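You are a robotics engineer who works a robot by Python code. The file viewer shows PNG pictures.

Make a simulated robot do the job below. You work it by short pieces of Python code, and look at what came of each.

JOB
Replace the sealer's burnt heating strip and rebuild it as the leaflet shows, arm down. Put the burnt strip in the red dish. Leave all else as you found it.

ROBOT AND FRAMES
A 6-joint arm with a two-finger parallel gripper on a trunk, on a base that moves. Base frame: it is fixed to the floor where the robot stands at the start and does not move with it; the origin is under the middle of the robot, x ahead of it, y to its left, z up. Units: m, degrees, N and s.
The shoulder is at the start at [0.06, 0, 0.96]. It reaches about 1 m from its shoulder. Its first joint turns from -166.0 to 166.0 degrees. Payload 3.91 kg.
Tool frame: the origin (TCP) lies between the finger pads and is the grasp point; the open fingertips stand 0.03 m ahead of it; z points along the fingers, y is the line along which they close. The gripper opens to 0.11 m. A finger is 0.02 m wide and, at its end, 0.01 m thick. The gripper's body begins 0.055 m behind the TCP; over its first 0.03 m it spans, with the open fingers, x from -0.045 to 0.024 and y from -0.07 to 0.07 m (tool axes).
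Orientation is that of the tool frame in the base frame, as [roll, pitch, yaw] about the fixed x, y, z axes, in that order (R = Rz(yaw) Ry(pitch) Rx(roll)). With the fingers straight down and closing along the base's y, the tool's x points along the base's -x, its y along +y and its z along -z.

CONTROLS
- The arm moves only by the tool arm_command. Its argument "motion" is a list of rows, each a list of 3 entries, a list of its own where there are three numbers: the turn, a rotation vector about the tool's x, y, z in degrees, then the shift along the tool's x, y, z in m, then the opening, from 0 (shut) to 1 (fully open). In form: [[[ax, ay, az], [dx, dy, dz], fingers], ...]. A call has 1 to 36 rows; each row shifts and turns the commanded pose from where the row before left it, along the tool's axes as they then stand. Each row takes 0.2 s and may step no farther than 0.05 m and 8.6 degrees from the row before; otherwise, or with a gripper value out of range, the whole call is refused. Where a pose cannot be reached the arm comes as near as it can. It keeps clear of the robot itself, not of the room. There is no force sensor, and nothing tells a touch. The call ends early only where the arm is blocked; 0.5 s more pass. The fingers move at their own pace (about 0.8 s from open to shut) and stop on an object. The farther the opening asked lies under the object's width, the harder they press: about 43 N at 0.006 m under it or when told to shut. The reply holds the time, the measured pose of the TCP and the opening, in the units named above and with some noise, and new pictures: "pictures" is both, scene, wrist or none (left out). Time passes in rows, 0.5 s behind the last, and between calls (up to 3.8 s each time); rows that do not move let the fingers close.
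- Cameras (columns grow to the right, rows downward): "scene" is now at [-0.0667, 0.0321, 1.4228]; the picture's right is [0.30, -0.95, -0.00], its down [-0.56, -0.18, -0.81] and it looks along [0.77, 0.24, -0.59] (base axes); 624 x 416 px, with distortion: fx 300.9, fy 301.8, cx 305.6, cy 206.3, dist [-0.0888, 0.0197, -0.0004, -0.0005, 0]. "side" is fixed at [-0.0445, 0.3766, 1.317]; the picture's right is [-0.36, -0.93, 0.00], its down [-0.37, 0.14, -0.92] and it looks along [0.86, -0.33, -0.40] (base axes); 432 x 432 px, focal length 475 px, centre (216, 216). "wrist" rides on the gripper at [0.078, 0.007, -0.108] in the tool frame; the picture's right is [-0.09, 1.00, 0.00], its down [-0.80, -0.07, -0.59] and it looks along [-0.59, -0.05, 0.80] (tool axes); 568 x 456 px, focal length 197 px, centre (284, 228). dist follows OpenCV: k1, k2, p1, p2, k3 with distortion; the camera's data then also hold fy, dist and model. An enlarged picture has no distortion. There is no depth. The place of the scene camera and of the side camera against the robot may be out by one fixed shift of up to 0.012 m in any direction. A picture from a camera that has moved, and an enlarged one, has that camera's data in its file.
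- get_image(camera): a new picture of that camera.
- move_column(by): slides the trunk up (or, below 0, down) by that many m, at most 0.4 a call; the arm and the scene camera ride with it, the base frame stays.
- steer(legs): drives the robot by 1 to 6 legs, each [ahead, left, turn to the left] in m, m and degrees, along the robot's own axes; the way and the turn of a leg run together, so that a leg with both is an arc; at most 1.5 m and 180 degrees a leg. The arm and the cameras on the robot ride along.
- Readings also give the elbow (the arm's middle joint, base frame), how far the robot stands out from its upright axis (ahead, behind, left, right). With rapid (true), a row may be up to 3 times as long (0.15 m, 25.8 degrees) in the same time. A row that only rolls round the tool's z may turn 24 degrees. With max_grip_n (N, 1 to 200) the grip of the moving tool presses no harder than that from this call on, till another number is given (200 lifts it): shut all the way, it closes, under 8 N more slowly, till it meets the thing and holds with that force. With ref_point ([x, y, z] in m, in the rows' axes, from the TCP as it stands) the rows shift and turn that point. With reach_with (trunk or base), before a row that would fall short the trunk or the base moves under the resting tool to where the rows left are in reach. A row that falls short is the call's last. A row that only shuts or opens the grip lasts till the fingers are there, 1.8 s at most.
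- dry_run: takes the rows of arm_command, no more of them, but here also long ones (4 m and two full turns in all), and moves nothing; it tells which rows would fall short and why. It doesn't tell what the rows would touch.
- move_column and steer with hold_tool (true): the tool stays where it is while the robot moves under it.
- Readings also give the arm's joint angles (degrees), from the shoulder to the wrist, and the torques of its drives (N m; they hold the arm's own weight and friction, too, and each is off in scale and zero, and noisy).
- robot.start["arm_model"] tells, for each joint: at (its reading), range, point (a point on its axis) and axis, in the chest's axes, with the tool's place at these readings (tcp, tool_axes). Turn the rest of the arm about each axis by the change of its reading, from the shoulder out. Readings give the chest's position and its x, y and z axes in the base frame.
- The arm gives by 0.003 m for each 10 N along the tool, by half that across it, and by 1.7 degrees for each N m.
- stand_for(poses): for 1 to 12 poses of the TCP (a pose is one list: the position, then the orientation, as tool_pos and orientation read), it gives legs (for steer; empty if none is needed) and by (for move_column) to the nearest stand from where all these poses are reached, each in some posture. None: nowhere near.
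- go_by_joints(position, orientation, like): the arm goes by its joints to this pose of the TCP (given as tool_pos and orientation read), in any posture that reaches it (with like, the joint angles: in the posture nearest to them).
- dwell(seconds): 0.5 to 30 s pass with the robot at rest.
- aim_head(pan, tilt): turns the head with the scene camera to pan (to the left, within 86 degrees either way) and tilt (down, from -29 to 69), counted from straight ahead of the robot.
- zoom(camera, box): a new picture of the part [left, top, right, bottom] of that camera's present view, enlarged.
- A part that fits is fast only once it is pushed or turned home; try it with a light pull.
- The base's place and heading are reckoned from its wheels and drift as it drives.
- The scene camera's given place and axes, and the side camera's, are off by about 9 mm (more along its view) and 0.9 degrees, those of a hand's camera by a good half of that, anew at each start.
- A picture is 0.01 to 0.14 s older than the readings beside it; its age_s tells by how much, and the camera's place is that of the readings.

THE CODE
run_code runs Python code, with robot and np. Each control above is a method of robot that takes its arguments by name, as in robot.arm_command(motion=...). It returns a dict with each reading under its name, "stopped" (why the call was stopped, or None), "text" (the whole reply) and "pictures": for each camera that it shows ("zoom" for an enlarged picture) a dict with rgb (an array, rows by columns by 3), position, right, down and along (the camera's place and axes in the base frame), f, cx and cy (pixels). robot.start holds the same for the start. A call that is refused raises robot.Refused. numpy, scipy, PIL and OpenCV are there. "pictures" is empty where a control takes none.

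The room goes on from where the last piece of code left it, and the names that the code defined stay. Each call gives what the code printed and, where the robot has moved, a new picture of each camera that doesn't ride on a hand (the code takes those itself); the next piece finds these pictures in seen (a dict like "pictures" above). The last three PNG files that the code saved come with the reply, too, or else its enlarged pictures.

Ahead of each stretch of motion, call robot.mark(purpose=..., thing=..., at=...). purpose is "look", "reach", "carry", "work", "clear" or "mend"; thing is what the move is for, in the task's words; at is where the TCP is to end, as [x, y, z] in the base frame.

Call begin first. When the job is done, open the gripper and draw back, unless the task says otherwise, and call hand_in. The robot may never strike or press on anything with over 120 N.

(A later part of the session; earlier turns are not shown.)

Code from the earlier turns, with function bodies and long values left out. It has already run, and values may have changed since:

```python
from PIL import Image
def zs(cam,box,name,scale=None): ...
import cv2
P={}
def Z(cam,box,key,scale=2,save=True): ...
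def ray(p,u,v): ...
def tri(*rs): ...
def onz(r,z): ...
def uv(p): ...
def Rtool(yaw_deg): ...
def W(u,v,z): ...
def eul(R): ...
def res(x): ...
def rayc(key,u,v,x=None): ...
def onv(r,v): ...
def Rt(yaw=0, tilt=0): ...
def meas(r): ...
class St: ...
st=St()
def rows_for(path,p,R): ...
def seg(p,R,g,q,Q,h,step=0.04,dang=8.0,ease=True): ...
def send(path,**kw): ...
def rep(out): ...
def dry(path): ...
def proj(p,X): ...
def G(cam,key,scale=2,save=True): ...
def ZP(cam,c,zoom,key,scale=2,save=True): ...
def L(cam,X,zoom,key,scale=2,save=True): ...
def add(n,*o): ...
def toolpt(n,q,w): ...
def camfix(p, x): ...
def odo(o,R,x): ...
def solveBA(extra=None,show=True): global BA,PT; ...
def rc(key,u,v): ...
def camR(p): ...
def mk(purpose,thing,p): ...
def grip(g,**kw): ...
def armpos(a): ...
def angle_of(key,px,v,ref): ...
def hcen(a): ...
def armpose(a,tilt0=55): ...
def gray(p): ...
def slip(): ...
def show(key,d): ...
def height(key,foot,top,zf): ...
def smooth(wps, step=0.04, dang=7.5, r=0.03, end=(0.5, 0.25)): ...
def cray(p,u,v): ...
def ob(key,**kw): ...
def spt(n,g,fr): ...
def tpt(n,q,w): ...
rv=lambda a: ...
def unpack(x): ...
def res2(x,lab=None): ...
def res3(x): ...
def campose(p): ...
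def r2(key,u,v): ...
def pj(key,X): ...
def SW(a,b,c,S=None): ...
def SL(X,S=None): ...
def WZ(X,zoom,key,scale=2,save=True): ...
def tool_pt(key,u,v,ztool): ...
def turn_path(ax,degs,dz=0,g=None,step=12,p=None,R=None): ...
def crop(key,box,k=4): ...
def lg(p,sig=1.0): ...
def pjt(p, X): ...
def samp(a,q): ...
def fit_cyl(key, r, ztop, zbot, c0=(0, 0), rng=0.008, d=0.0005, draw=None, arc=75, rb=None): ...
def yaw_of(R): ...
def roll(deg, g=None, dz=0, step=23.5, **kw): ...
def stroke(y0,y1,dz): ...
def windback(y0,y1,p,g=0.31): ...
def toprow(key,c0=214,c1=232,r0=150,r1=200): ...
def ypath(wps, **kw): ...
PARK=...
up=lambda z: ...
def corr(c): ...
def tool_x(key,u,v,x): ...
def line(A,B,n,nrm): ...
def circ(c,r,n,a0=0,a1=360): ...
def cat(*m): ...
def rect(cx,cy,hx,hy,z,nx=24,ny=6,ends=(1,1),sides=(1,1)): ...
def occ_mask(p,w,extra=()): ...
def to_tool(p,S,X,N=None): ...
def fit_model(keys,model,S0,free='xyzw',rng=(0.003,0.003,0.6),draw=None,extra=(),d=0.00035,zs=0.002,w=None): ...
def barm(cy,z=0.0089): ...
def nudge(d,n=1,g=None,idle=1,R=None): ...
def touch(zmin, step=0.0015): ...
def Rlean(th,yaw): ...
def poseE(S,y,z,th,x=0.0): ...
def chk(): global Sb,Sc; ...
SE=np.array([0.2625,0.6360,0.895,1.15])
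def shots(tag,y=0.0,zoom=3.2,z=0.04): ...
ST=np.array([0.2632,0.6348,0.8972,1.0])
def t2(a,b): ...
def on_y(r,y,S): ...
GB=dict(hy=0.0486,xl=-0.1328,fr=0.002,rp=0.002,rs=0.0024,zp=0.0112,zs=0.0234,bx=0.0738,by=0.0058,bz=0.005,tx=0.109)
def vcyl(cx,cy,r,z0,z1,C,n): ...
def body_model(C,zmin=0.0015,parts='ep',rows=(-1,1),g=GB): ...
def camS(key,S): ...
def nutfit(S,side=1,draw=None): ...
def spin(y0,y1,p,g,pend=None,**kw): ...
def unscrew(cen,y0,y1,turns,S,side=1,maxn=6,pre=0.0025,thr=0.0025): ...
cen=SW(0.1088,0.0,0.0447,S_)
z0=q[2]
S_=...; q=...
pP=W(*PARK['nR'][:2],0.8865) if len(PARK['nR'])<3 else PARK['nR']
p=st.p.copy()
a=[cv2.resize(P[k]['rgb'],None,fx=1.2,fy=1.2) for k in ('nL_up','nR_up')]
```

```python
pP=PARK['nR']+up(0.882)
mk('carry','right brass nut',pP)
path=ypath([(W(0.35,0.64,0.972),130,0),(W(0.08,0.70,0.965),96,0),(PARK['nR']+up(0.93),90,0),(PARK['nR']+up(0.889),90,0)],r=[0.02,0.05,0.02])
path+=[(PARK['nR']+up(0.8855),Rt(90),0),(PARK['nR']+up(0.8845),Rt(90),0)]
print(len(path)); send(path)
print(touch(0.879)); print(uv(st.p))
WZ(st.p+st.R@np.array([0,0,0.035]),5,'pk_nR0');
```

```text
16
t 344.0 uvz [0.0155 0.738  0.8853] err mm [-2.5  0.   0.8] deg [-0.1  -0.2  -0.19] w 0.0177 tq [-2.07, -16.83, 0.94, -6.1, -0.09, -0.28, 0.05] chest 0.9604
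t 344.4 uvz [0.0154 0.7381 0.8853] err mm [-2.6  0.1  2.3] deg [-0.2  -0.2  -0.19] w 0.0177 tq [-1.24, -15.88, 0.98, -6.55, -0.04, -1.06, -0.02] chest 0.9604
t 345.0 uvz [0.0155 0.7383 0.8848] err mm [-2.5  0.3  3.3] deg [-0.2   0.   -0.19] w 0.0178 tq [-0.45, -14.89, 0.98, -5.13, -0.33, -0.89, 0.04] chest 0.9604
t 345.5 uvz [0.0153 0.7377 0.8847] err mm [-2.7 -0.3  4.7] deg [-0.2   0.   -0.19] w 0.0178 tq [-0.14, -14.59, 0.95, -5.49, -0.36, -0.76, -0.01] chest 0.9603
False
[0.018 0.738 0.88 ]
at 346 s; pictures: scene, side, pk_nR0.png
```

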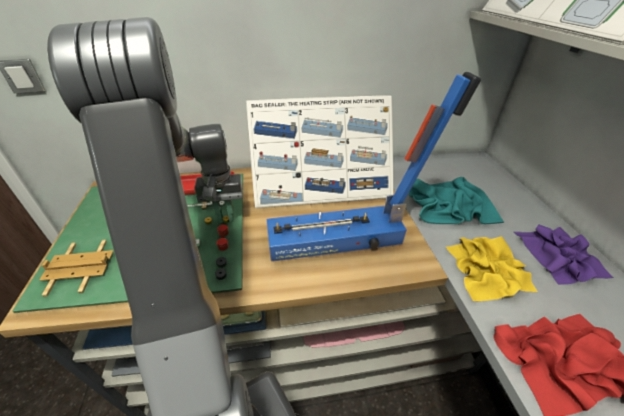

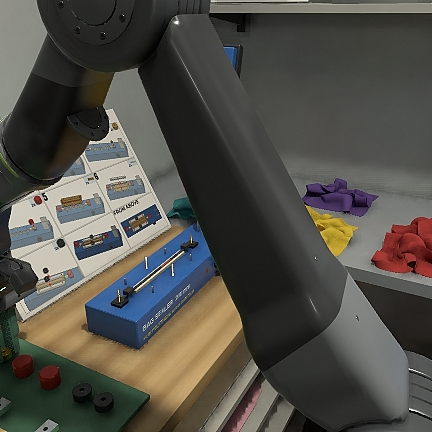

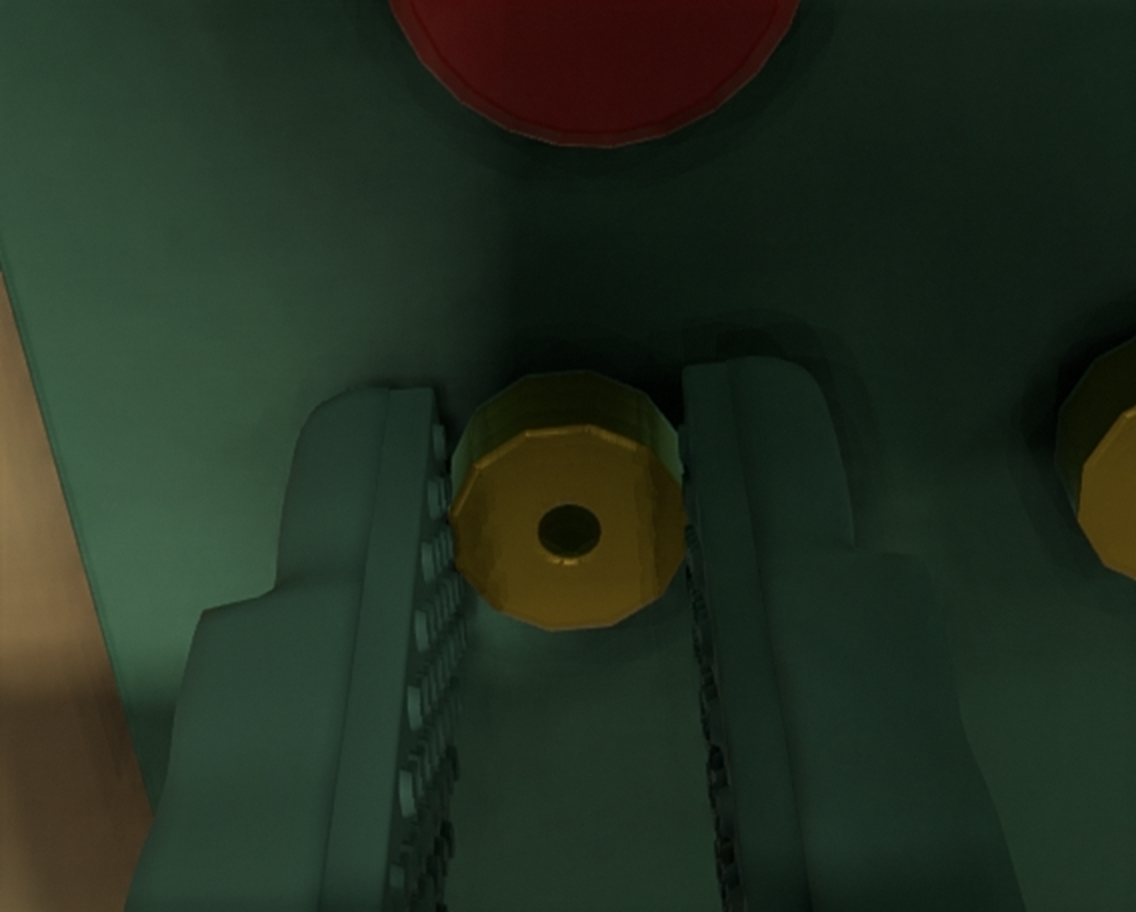

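```python
pP=PARK['nR']+up(0.8842)
mk('clear','right brass nut',pP)
send([(pP,Rt(90),0),(pP,Rt(90),0.27)])
WZ(st.p+st.R@np.array([0,0,0.035]),5,'pk_nR');
G('wrist','w_dish');
```

```text
t 346.4 uvz [0.0152 0.7388 0.8836] err mm [-2.8  0.8 -0.6] deg [-0.3  -0.1  -0.29] w 0.0296 tq [-0.18, -21.43, 1.01, -7.06, -0.92, -0.08, -0.01] chest 0.9597
at 346 s; pictures: scene, side, pk_nR.png, w_dish.png
```

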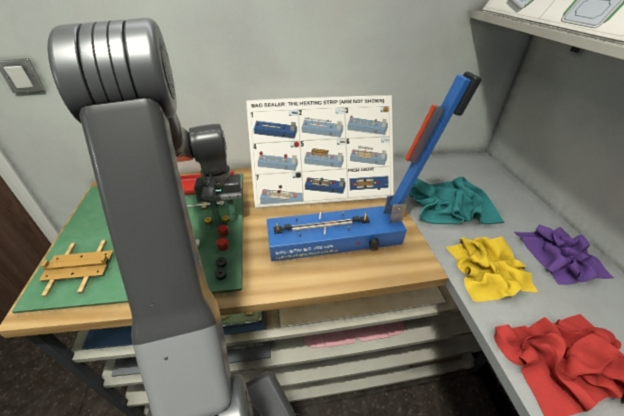

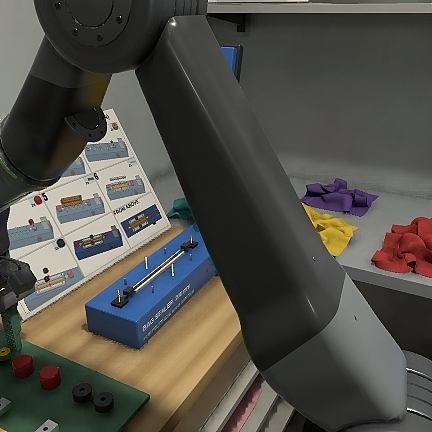

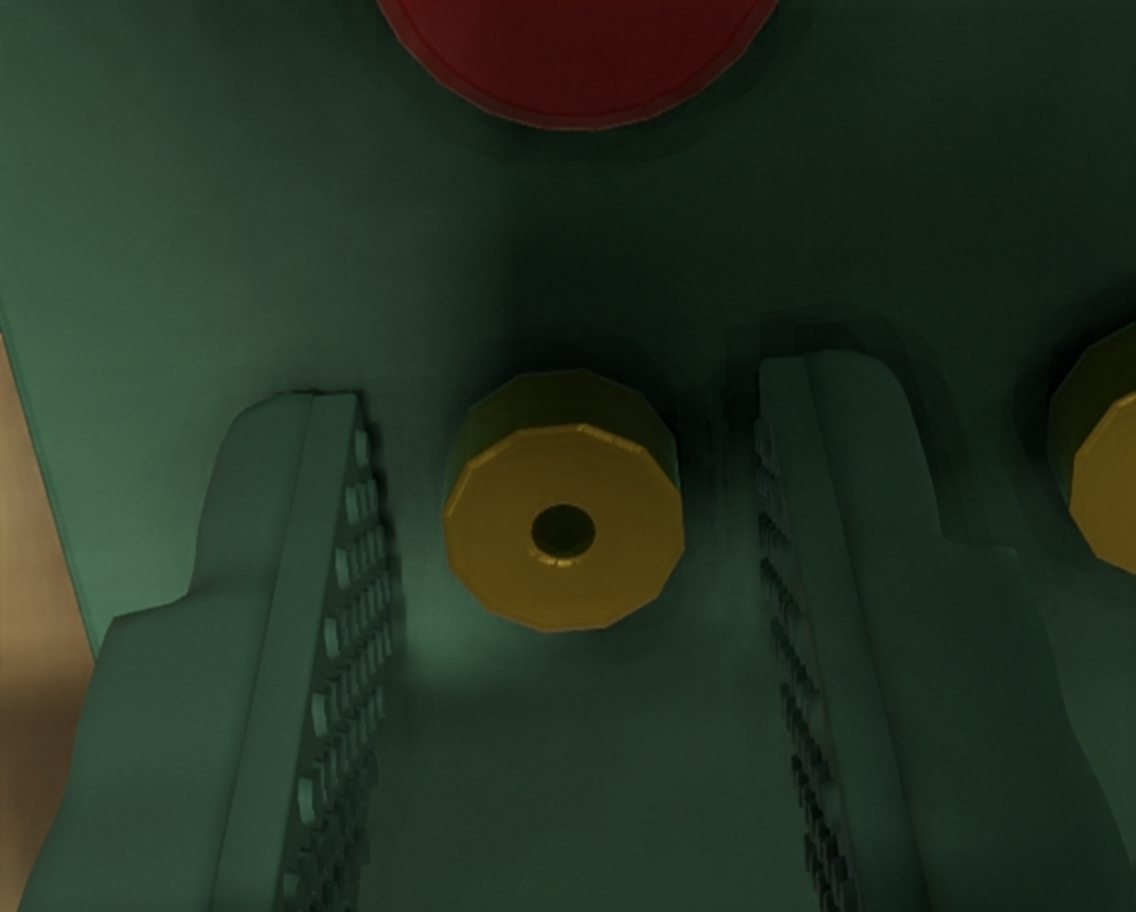

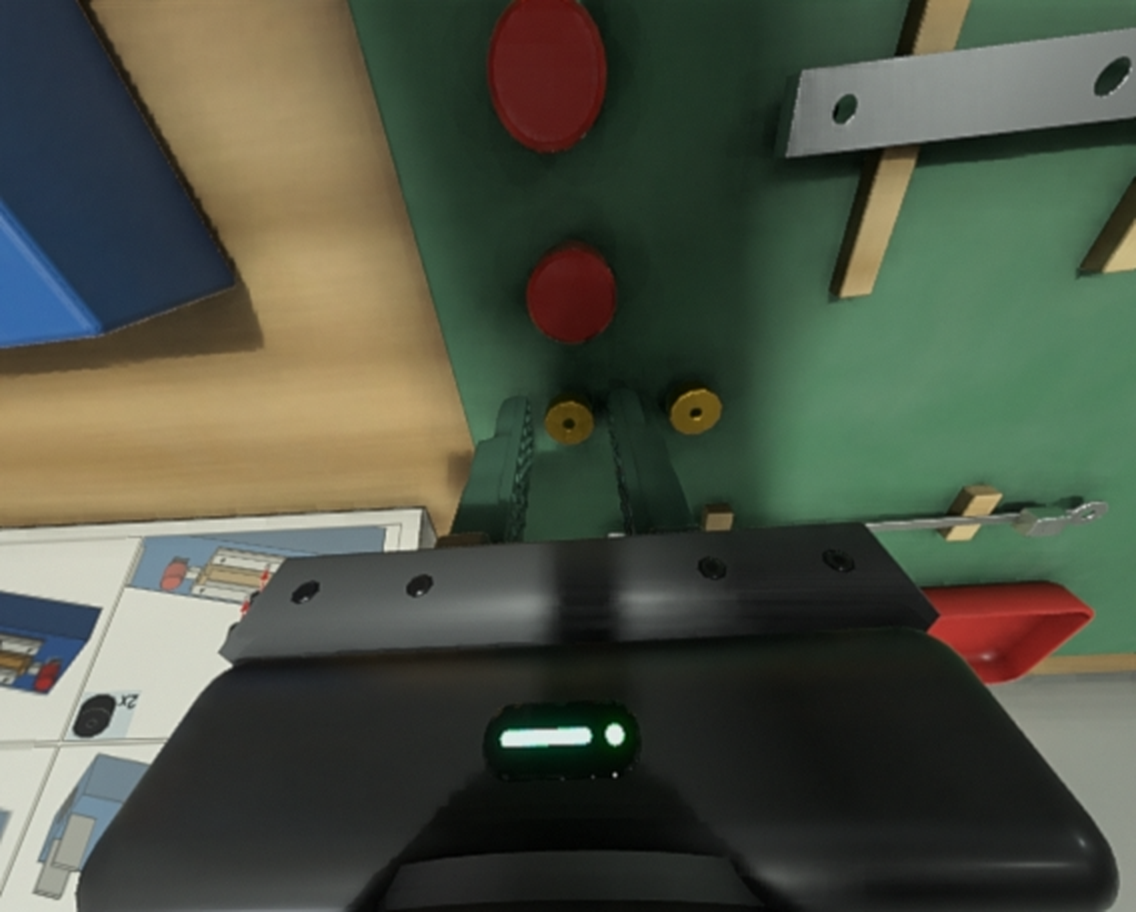

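```python
ZP('wrist',(520,275),5,'wNS');
L('scene',SW(0,0,0.01),4.5,'scS');
L('side',SW(0,0,0.01),3.5,'sdS');
L('side',SW(-0.1,0,0.02),6,'sdL0',save=False);L('side',SW(0.1,0,0.02),6,'sdR0',save=False);L('scene',SW(0.1,0,0.02),6,'scR0',save=False);L('scene',SW(-0.1,0,0.02),6,'scL0',save=False);
```

```text
at 346 s; pictures: wNS.png, scS.png, sdS.png
```

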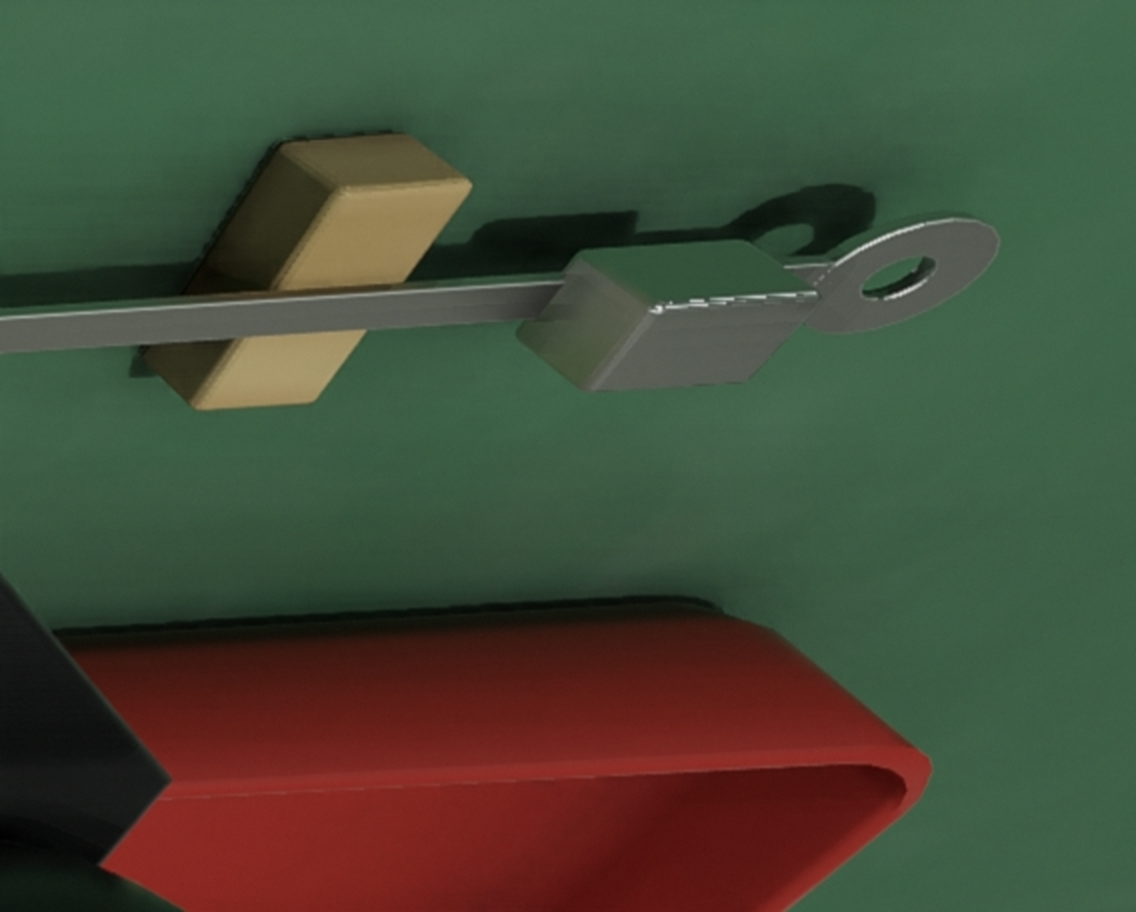

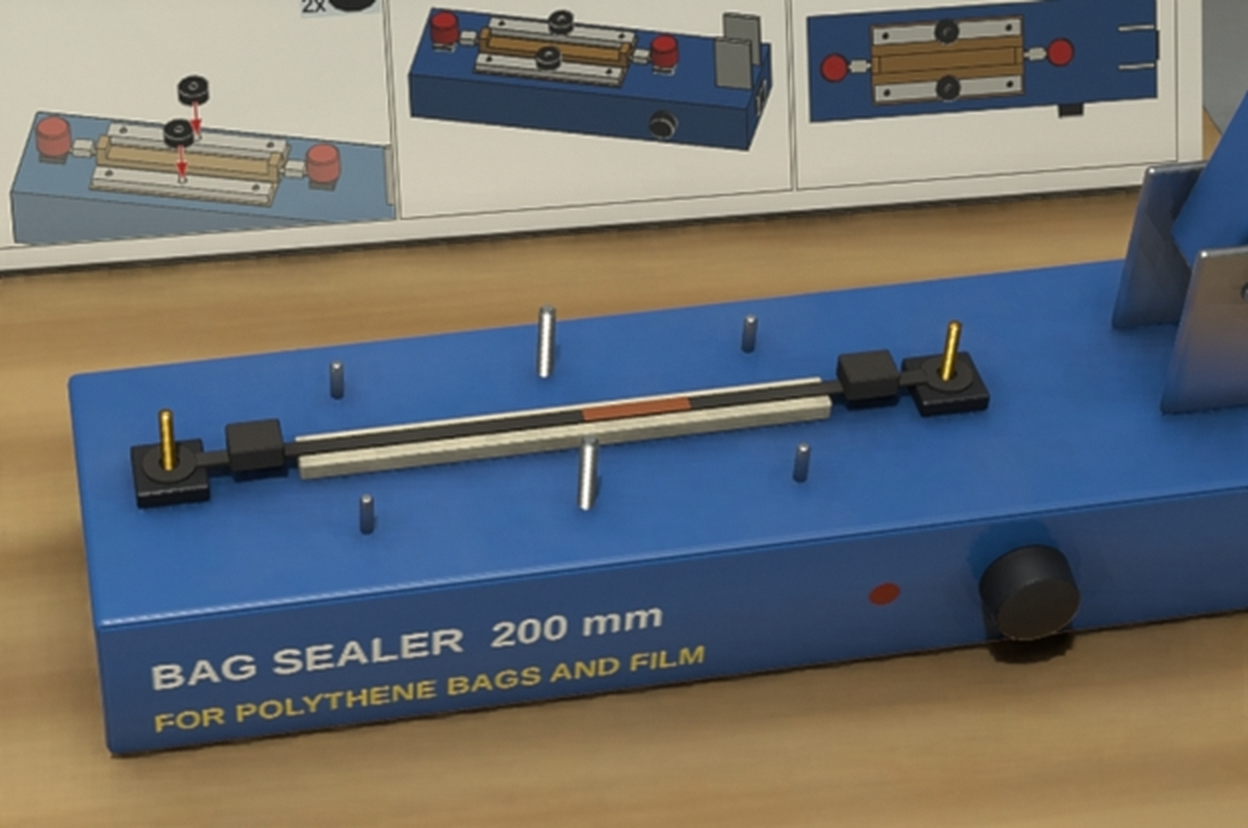

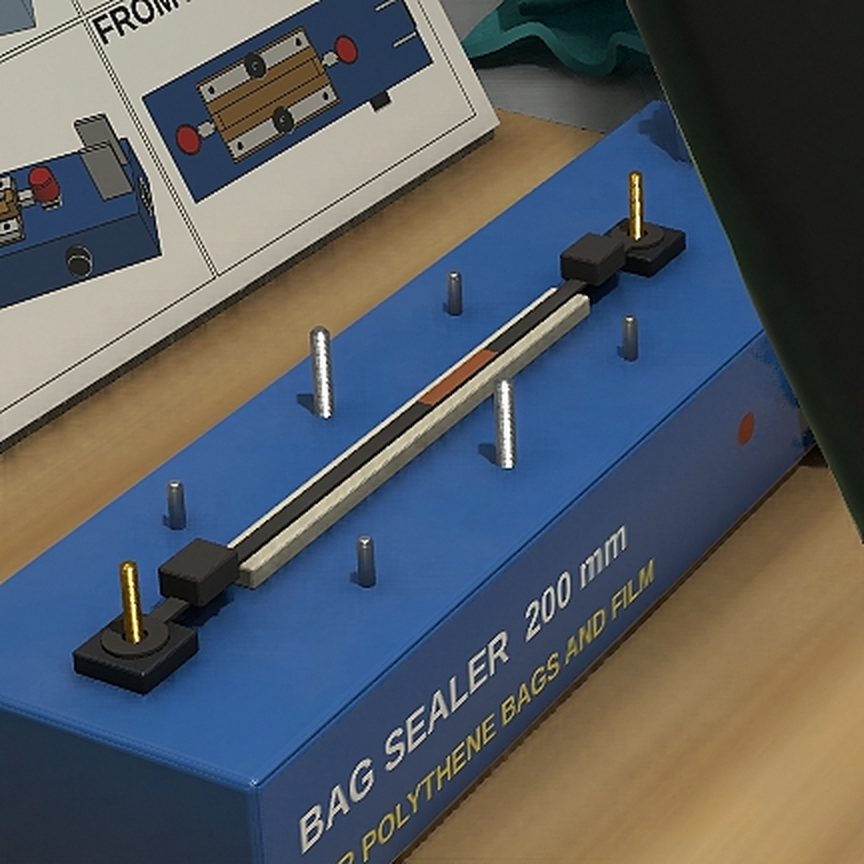

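```python
YS=1.15
pg=SW(-0.0865,0,0.034,SE)
mk('reach','burnt heating strip',pg)
st.yaw=90
path=ypath([(PARK['nR']+up(0.935),88,0.27),(SW(-0.105,0.008,0.085,SE),10,0.24),(SW(-0.0865,0,0.075,SE),YS,0.24),(SW(-0.0865,0,0.05,SE),YS,0.24)],r=[0.02,0.02,0.01])
path+=[path[-1]]
print(len(path)); send(path)
ks=shots('oS',0.0,3.0,0.045)
S_,sc=fit_model(ks,cat(body_model(camS(ks[0],SE),parts='pb'),),SE,zs=0.003,draw='f.png'); print(S_,sc,SL(st.p,S_))
```

```text
17
t 350.1 uvz [0.1728 0.6333 0.946 ] err mm [-3.2 -0.9  1. ] deg [ 0.1   0.   -0.04] w 0.0272 tq [-0.5, -16.33, 1.07, -7.4, -1.03, -0.07, -0.01] chest 0.96
[0.2619 0.6364 0.8979 1.0322] 0.5764708 [-0.0859 -0.0006  0.0471]
at 350 s; pictures: scene, side, f.png
```

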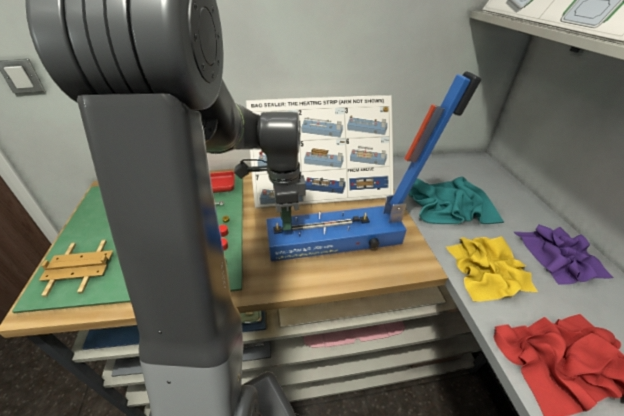

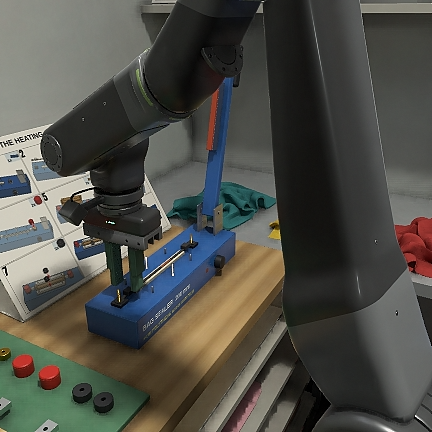

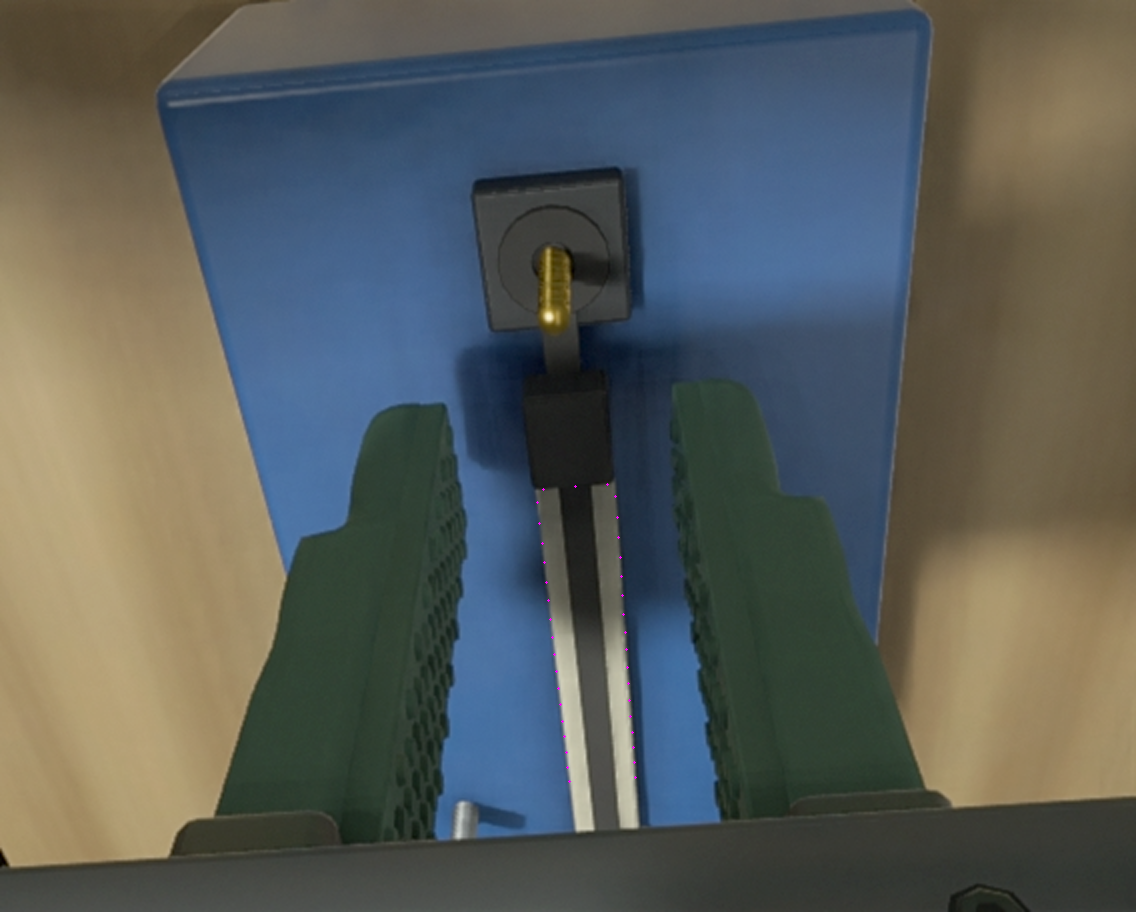

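```python
print(GB, ST)
blk=lambda s: rect(s*0.109,0,0.0095,0.0095,0.0047,10,10)
for keys,m in ((ks,cat(body_model(camS(ks[0],SE),parts='eb'),blk(-1))),(ks[1:],cat(body_model(camS(ks[0],SE),parts='b'),blk(-1)))):
    S_,sc=fit_model(keys,m,SE,zs=0.003,draw='f%d.png'%len(keys)); print(S_,sc,SL(st.p,S_))
```

```text
{'hy': 0.0486, 'xl': -0.1328, 'fr': 0.002, 'rp': 0.002, 'rs': 0.0024, 'zp': 0.0112, 'zs': 0.0234, 'bx': 0.0738, 'by': 0.0058, 'bz': 0.005, 'tx': 0.109} [0.2632 0.6348 0.8972 1.    ]
[0.2631 0.6364 0.896  1.1004] 0.43333384 [-0.0871 -0.0005  0.049 ]
[0.2631 0.6365 0.8961 1.333 ] 0.46959296 [-0.0871 -0.0002  0.0489]
at 350 s; pictures: f2.png, f1.png
```

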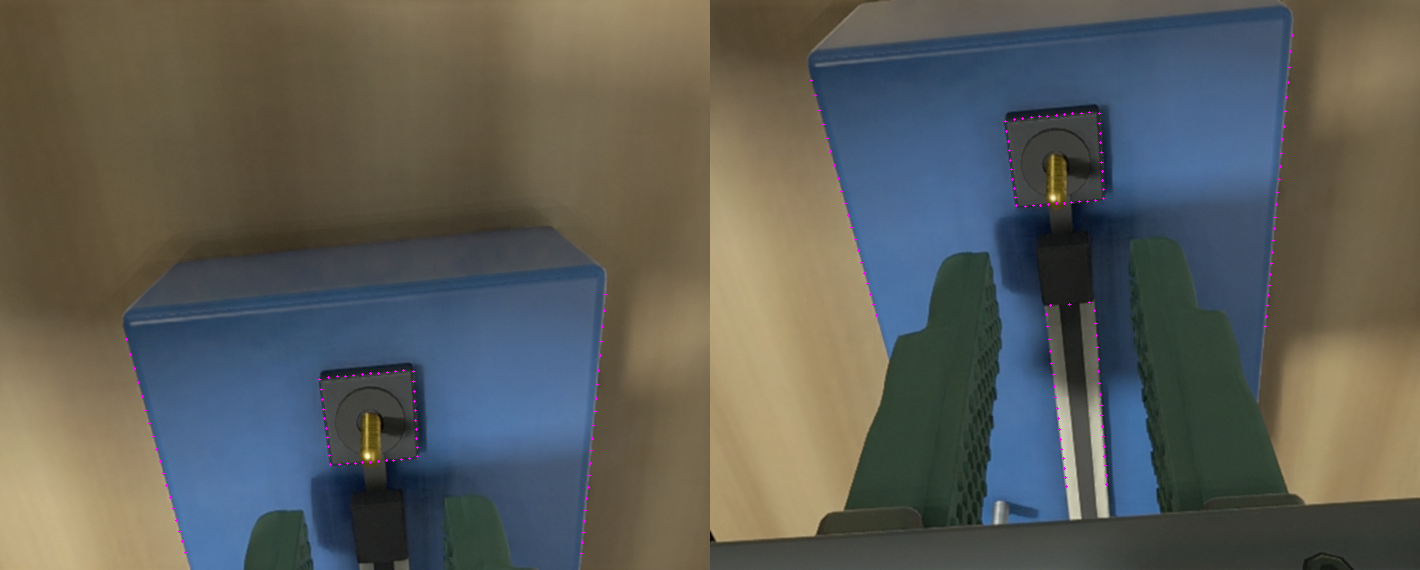

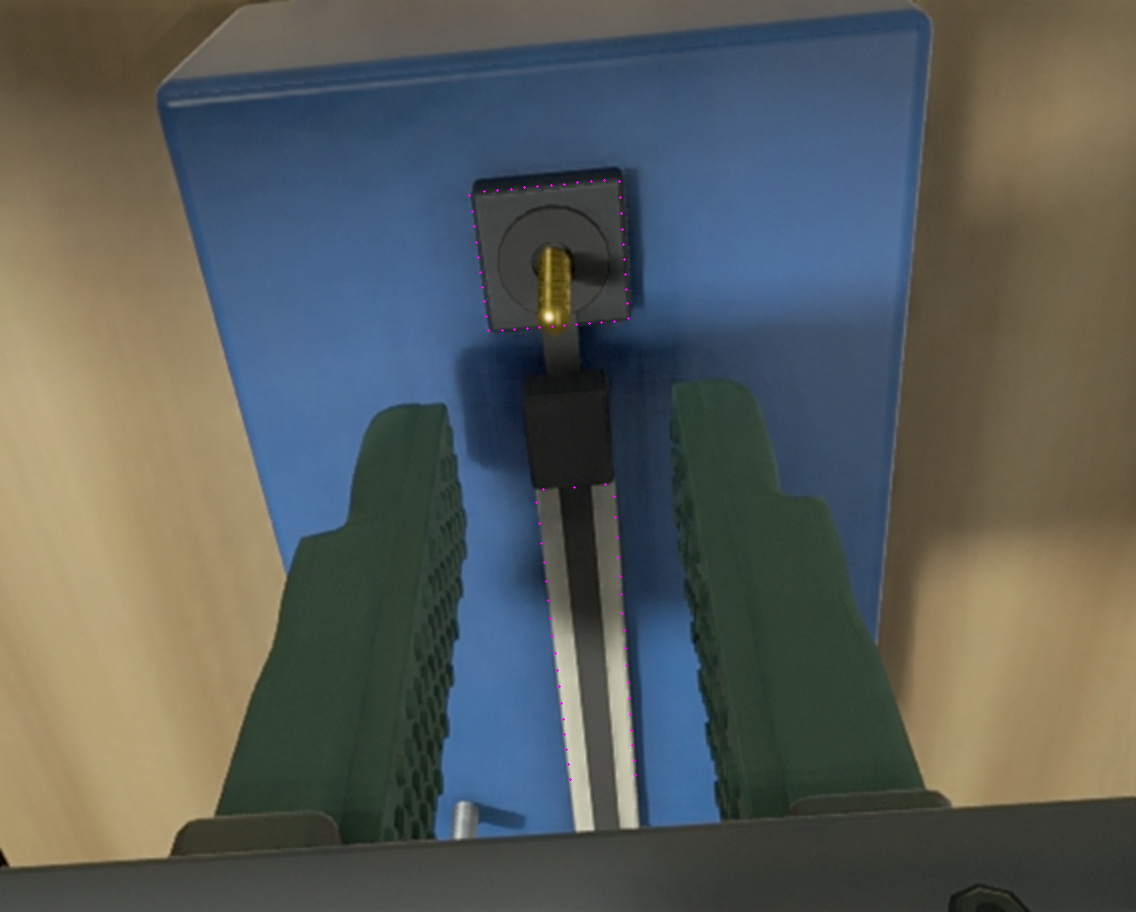

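```python
M_L=lambda k,S: cat(body_model(camS(k,S),parts='eb'),blk(-1))
S_,sc=fit_model(ks,M_L(ks[0],SE),SE,zs=0.003)
pg=SW(-0.0862,0,0.0335,S_); YS=1.2
send([(pg+up(0.009),Rt(YS),0.24),(pg+up(0.003),Rt(YS),0.24),(pg,Rt(YS),0.24),(pg,Rt(YS),0)],max_grip_n=25)
ks=shots('oG',0.0,3.0,0.035)
S_,sc=fit_model(ks,M_L(ks[0],S_),S_,zs=0.003); print(S_,sc,SL(st.p,S_))
WZ(st.p+st.R@np.array([0.008,0,0.028]),6,'oGz');
L('side',SW(0.1,0,0.02),6,'sdR1');L('scene',SW(0.1,0,0.02),6,'scR1');
```

```text
t 352.7 uvz [0.1743 0.634  0.9304] err mm [-2.6 -0.7  0.9] deg [-0.2   0.2  -0.09] w 0.0112 tq [0.06, -16.72, 0.97, -7.57, -0.9, 0.13, 0.04] chest 0.96
[0.2607 0.6362 0.896  1.0392] 0.42615643 [-0.0838  0.0001  0.0336]
at 353 s; pictures: scene, side, oGz.png, sdR1.png, scR1.png
```

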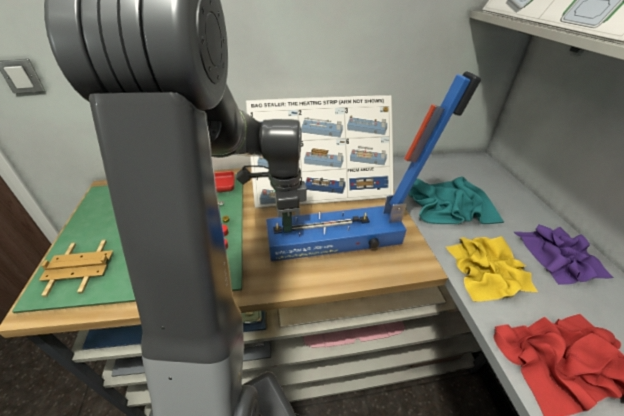

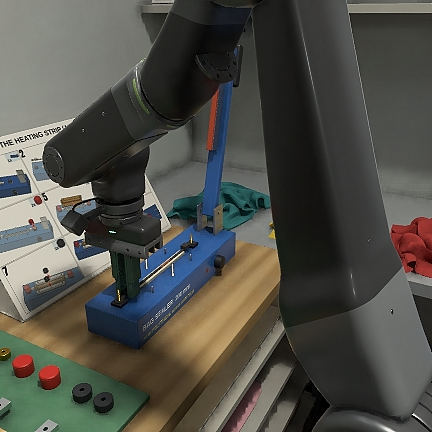

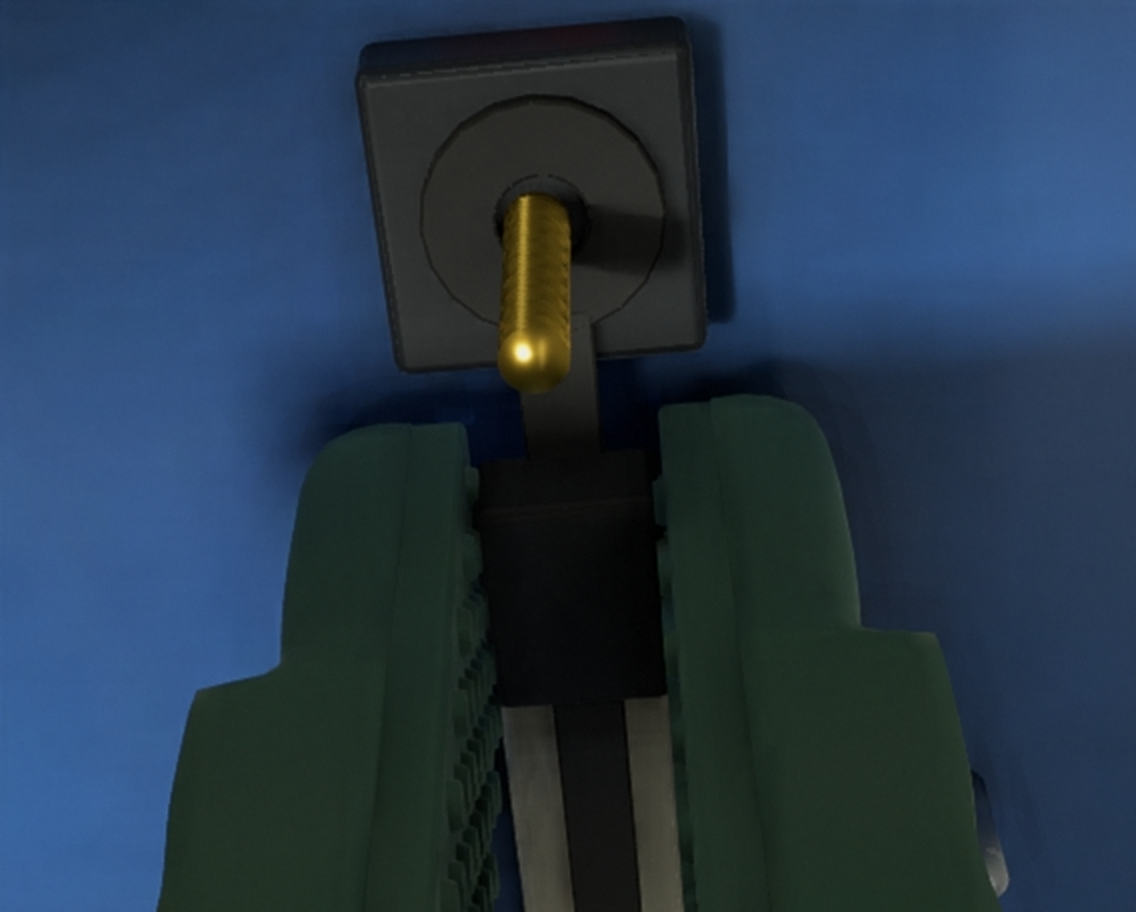

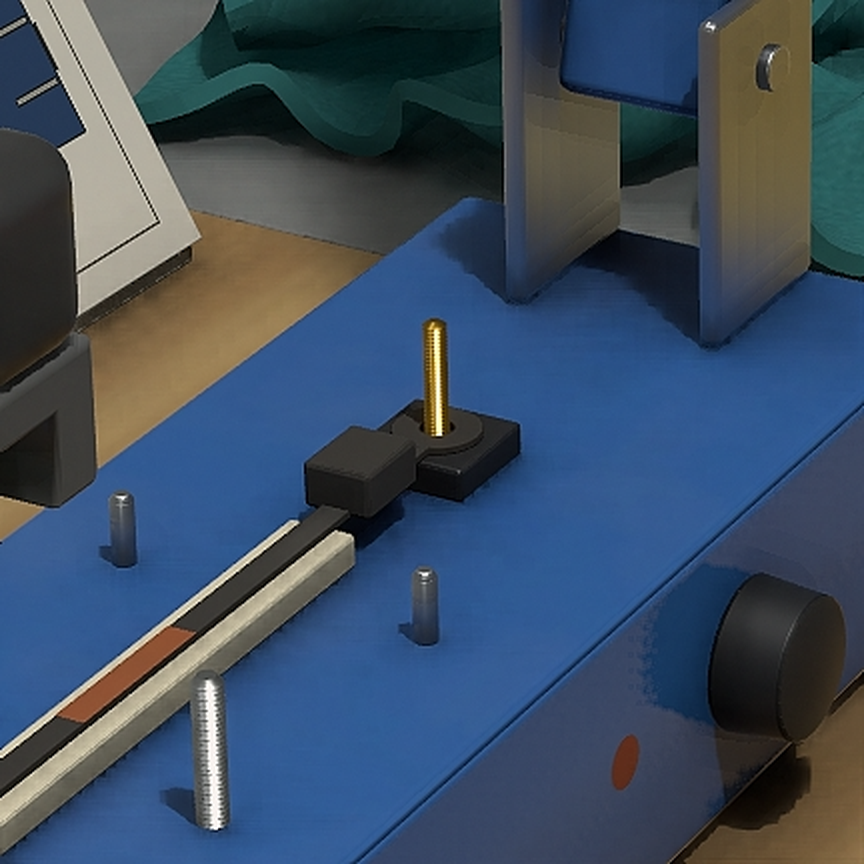

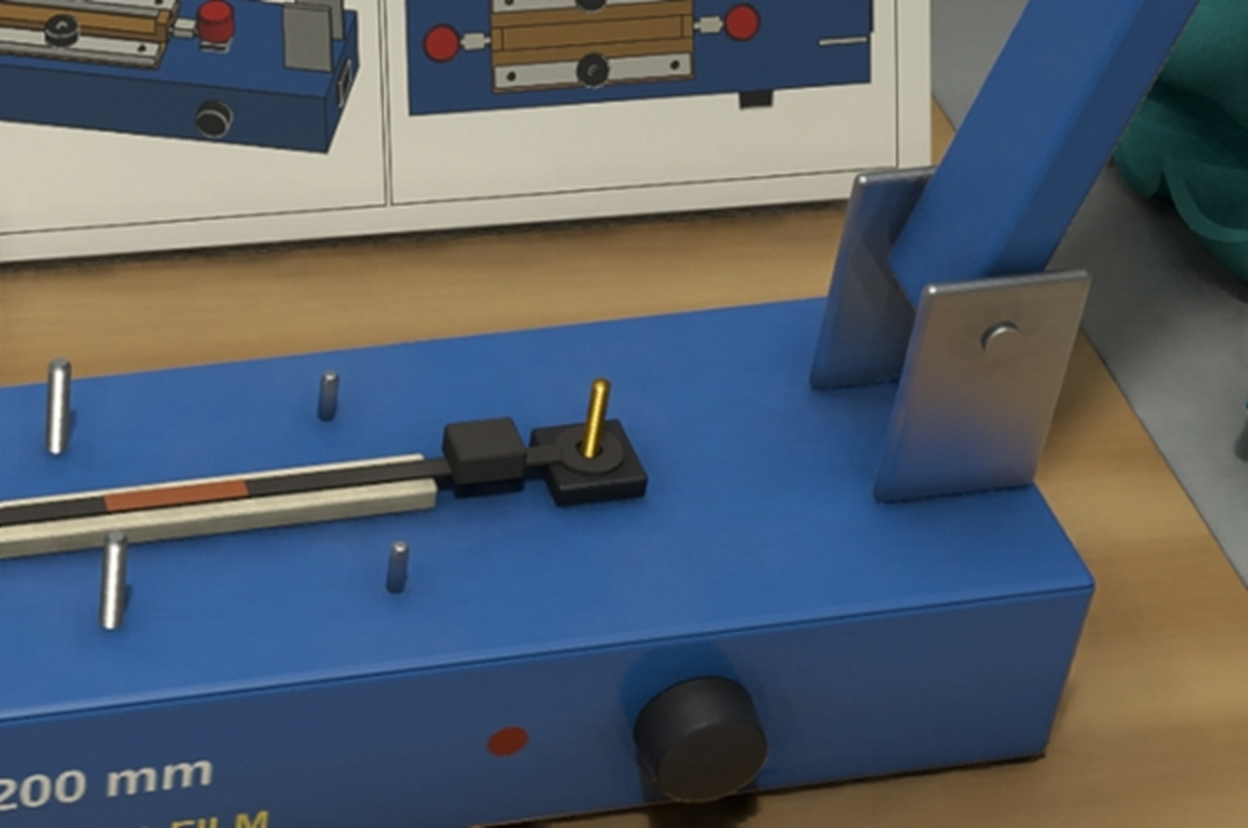

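```python
pD=W(-0.1915,0.912,0.885)
mk('carry','burnt heating strip',pD)
p=st.p.copy(); oG_pose=(p.copy(),st.R.copy())
send([(p+up(z),st.R,0) for z in (0.002,0.006,0.012,0.018,0.024,0.027,0.027)])
ks=shots('oU',0.0,3.0,0.045)
S_,sc=fit_model(ks,M_L(ks[0],S_),S_,zs=0.003); print(S_,sc,SL(st.p,S_))
WZ(st.p+st.R@np.array([0.008,0,0.028]),6,'oUz');
L('side',SW(0.1,0,0.02),6,'sdR2');L('scene',SW(0.1,0,0.02),6,'scR2');
```

```text
t 354.3 uvz [0.1743 0.6353 0.9546] err mm [-2.6  0.6 -1.9] deg [-0.2  -0.2   0.01] w 0.0111 tq [-0.4, -15.96, 1.07, -8.04, -1.05, 0.07, 0.04] chest 0.96
[0.2603 0.6357 0.8985 0.9947] 0.39833888 [-0.0834  0.0005  0.058 ]
at 354 s; pictures: scene, side, oUz.png, sdR2.png, scR2.png
```

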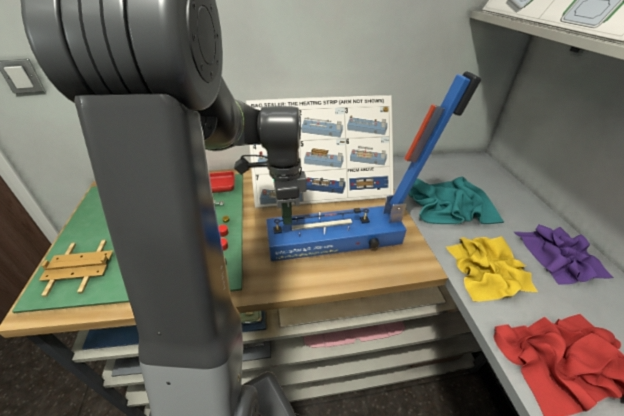

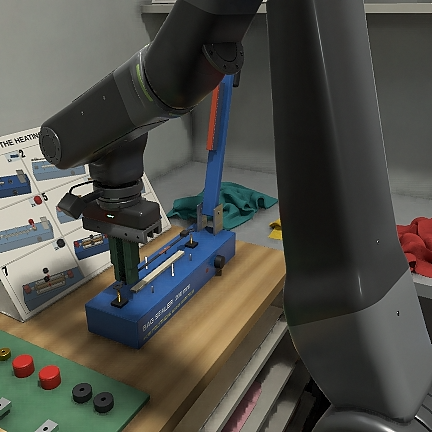

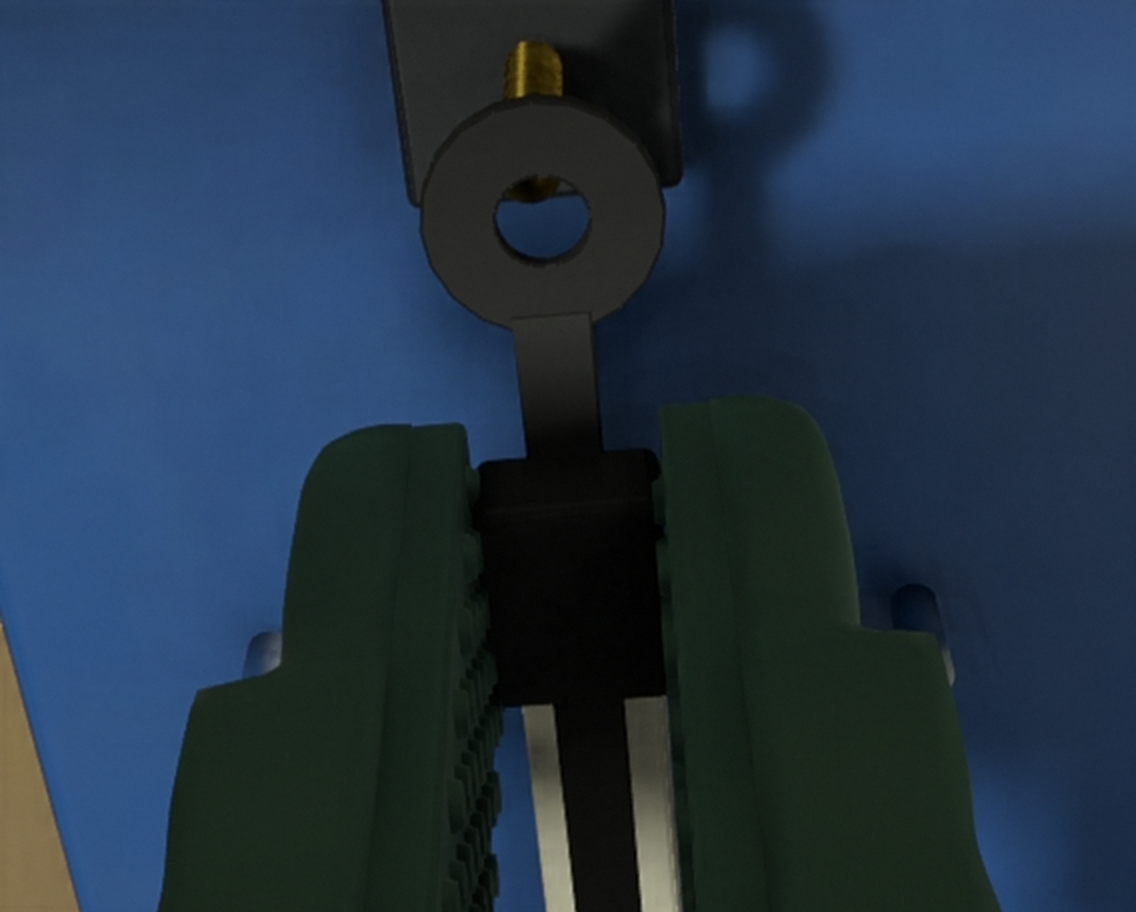

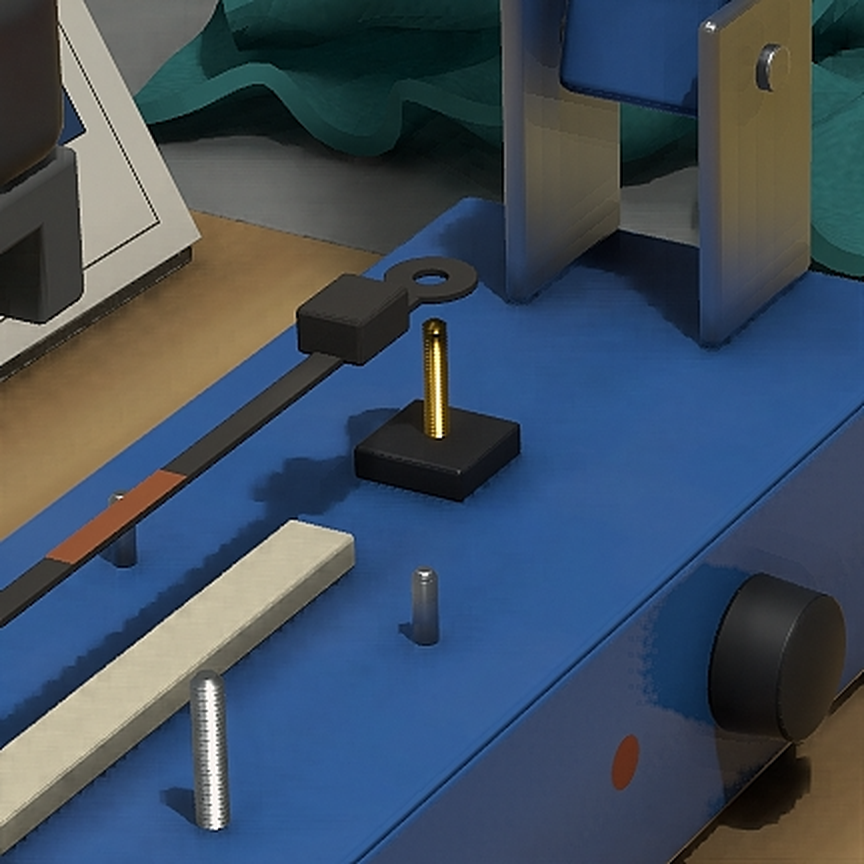

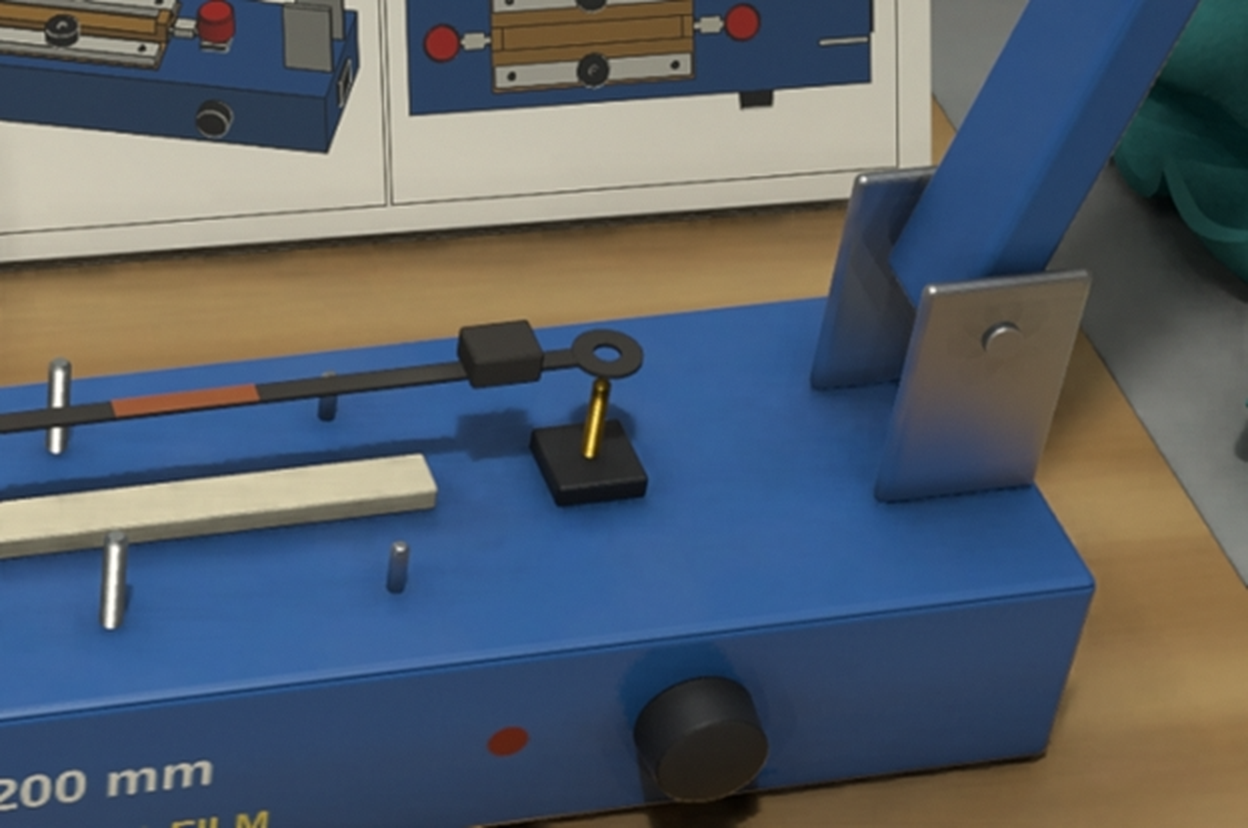

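```python
print('wall',uv(onz(r2('w_dish',1100,673),0.846)),uv(onz(r2('w_dish',1000,679),0.846)),'mat back',uv(onz(r2('w_dish',1100,655),0.85)))
print('leaflet corner',uv(onz(r2('w_dish',428,508),0.846)),uv(onz(r2('w_dish',10,527),0.846)))
for z in (0.868,0.872,0.876):
    print(z,'rim near',uv(onz(r2('wNS',170,790),z)),uv(onz(r2('wNS',880,747),z)),'left',uv(onz(r2('wNS',930,772),z)),uv(onz(r2('w_dish',1030,668),z)),'far',uv(onz(r2('w_dish',995,683),z)))
print('foot',uv(onz(r2('wNS',100,635),0.851)),uv(onz(r2('wNS',690,603),0.851)))
for z in (0.858,0.860,0.862): print('eye',uv(onz(r2('wNS',899,276),z)),'strip',uv(onz(r2('wNS',5,335),z)),'lug top',uv(onz(r2('wNS',700,345),z+0.007)))
Image.fromarray(P['sE1']['rgb']).resize((1248,832),Image.LANCZOS).save('c.png')
print(st.last['elbow'] if 'elbow' in st.last else [k for k in st.last], )
```

```text
wall [-0.3638  1.004   0.846 ] [-0.2931  1.0072  0.846 ] mat back [-0.3347  0.9663  0.85  ]
leaflet corner [0.0939 0.7896 0.846 ] [0.3137 0.7833 0.846 ]
0.868 rim near [-0.1744  0.8757  0.868 ] [-0.2473  0.874   0.868 ] left [-0.2561  0.8796  0.868 ] [-0.2571  0.94    0.868 ] far [-0.2462  0.9595  0.868 ]
0.872 rim near [-0.1683  0.8686  0.872 ] [-0.2388  0.867   0.872 ] left [-0.2473  0.8724  0.872 ] [-0.2483  0.9308  0.872 ] far [-0.2377  0.9496  0.872 ]
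0.876 rim near [-0.1622  0.8614  0.876 ] [-0.2303  0.8599  0.876 ] left [-0.2385  0.8651  0.876 ] [-0.2394  0.9215  0.876 ] far [-0.2292  0.9397  0.876 ]
foot [-0.1773  0.8717  0.851 ] [-0.2421  0.8716  0.851 ]
eye [-0.2178  0.8101  0.858 ] strip [-0.1373  0.8107  0.858 ] lug top [-0.1935  0.8098  0.865 ]
eye [-0.2143  0.8078  0.86  ] strip [-0.1351  0.8084  0.86  ] lug top [-0.1902  0.8074  0.867 ]
eye [-0.2108  0.8055  0.862 ] strip [-0.1328  0.8061  0.862 ] lug top [-0.1869  0.8049  0.869 ]
[0.3058, 0.1878, 1.371]
at 354 s; pictures: c.png
```

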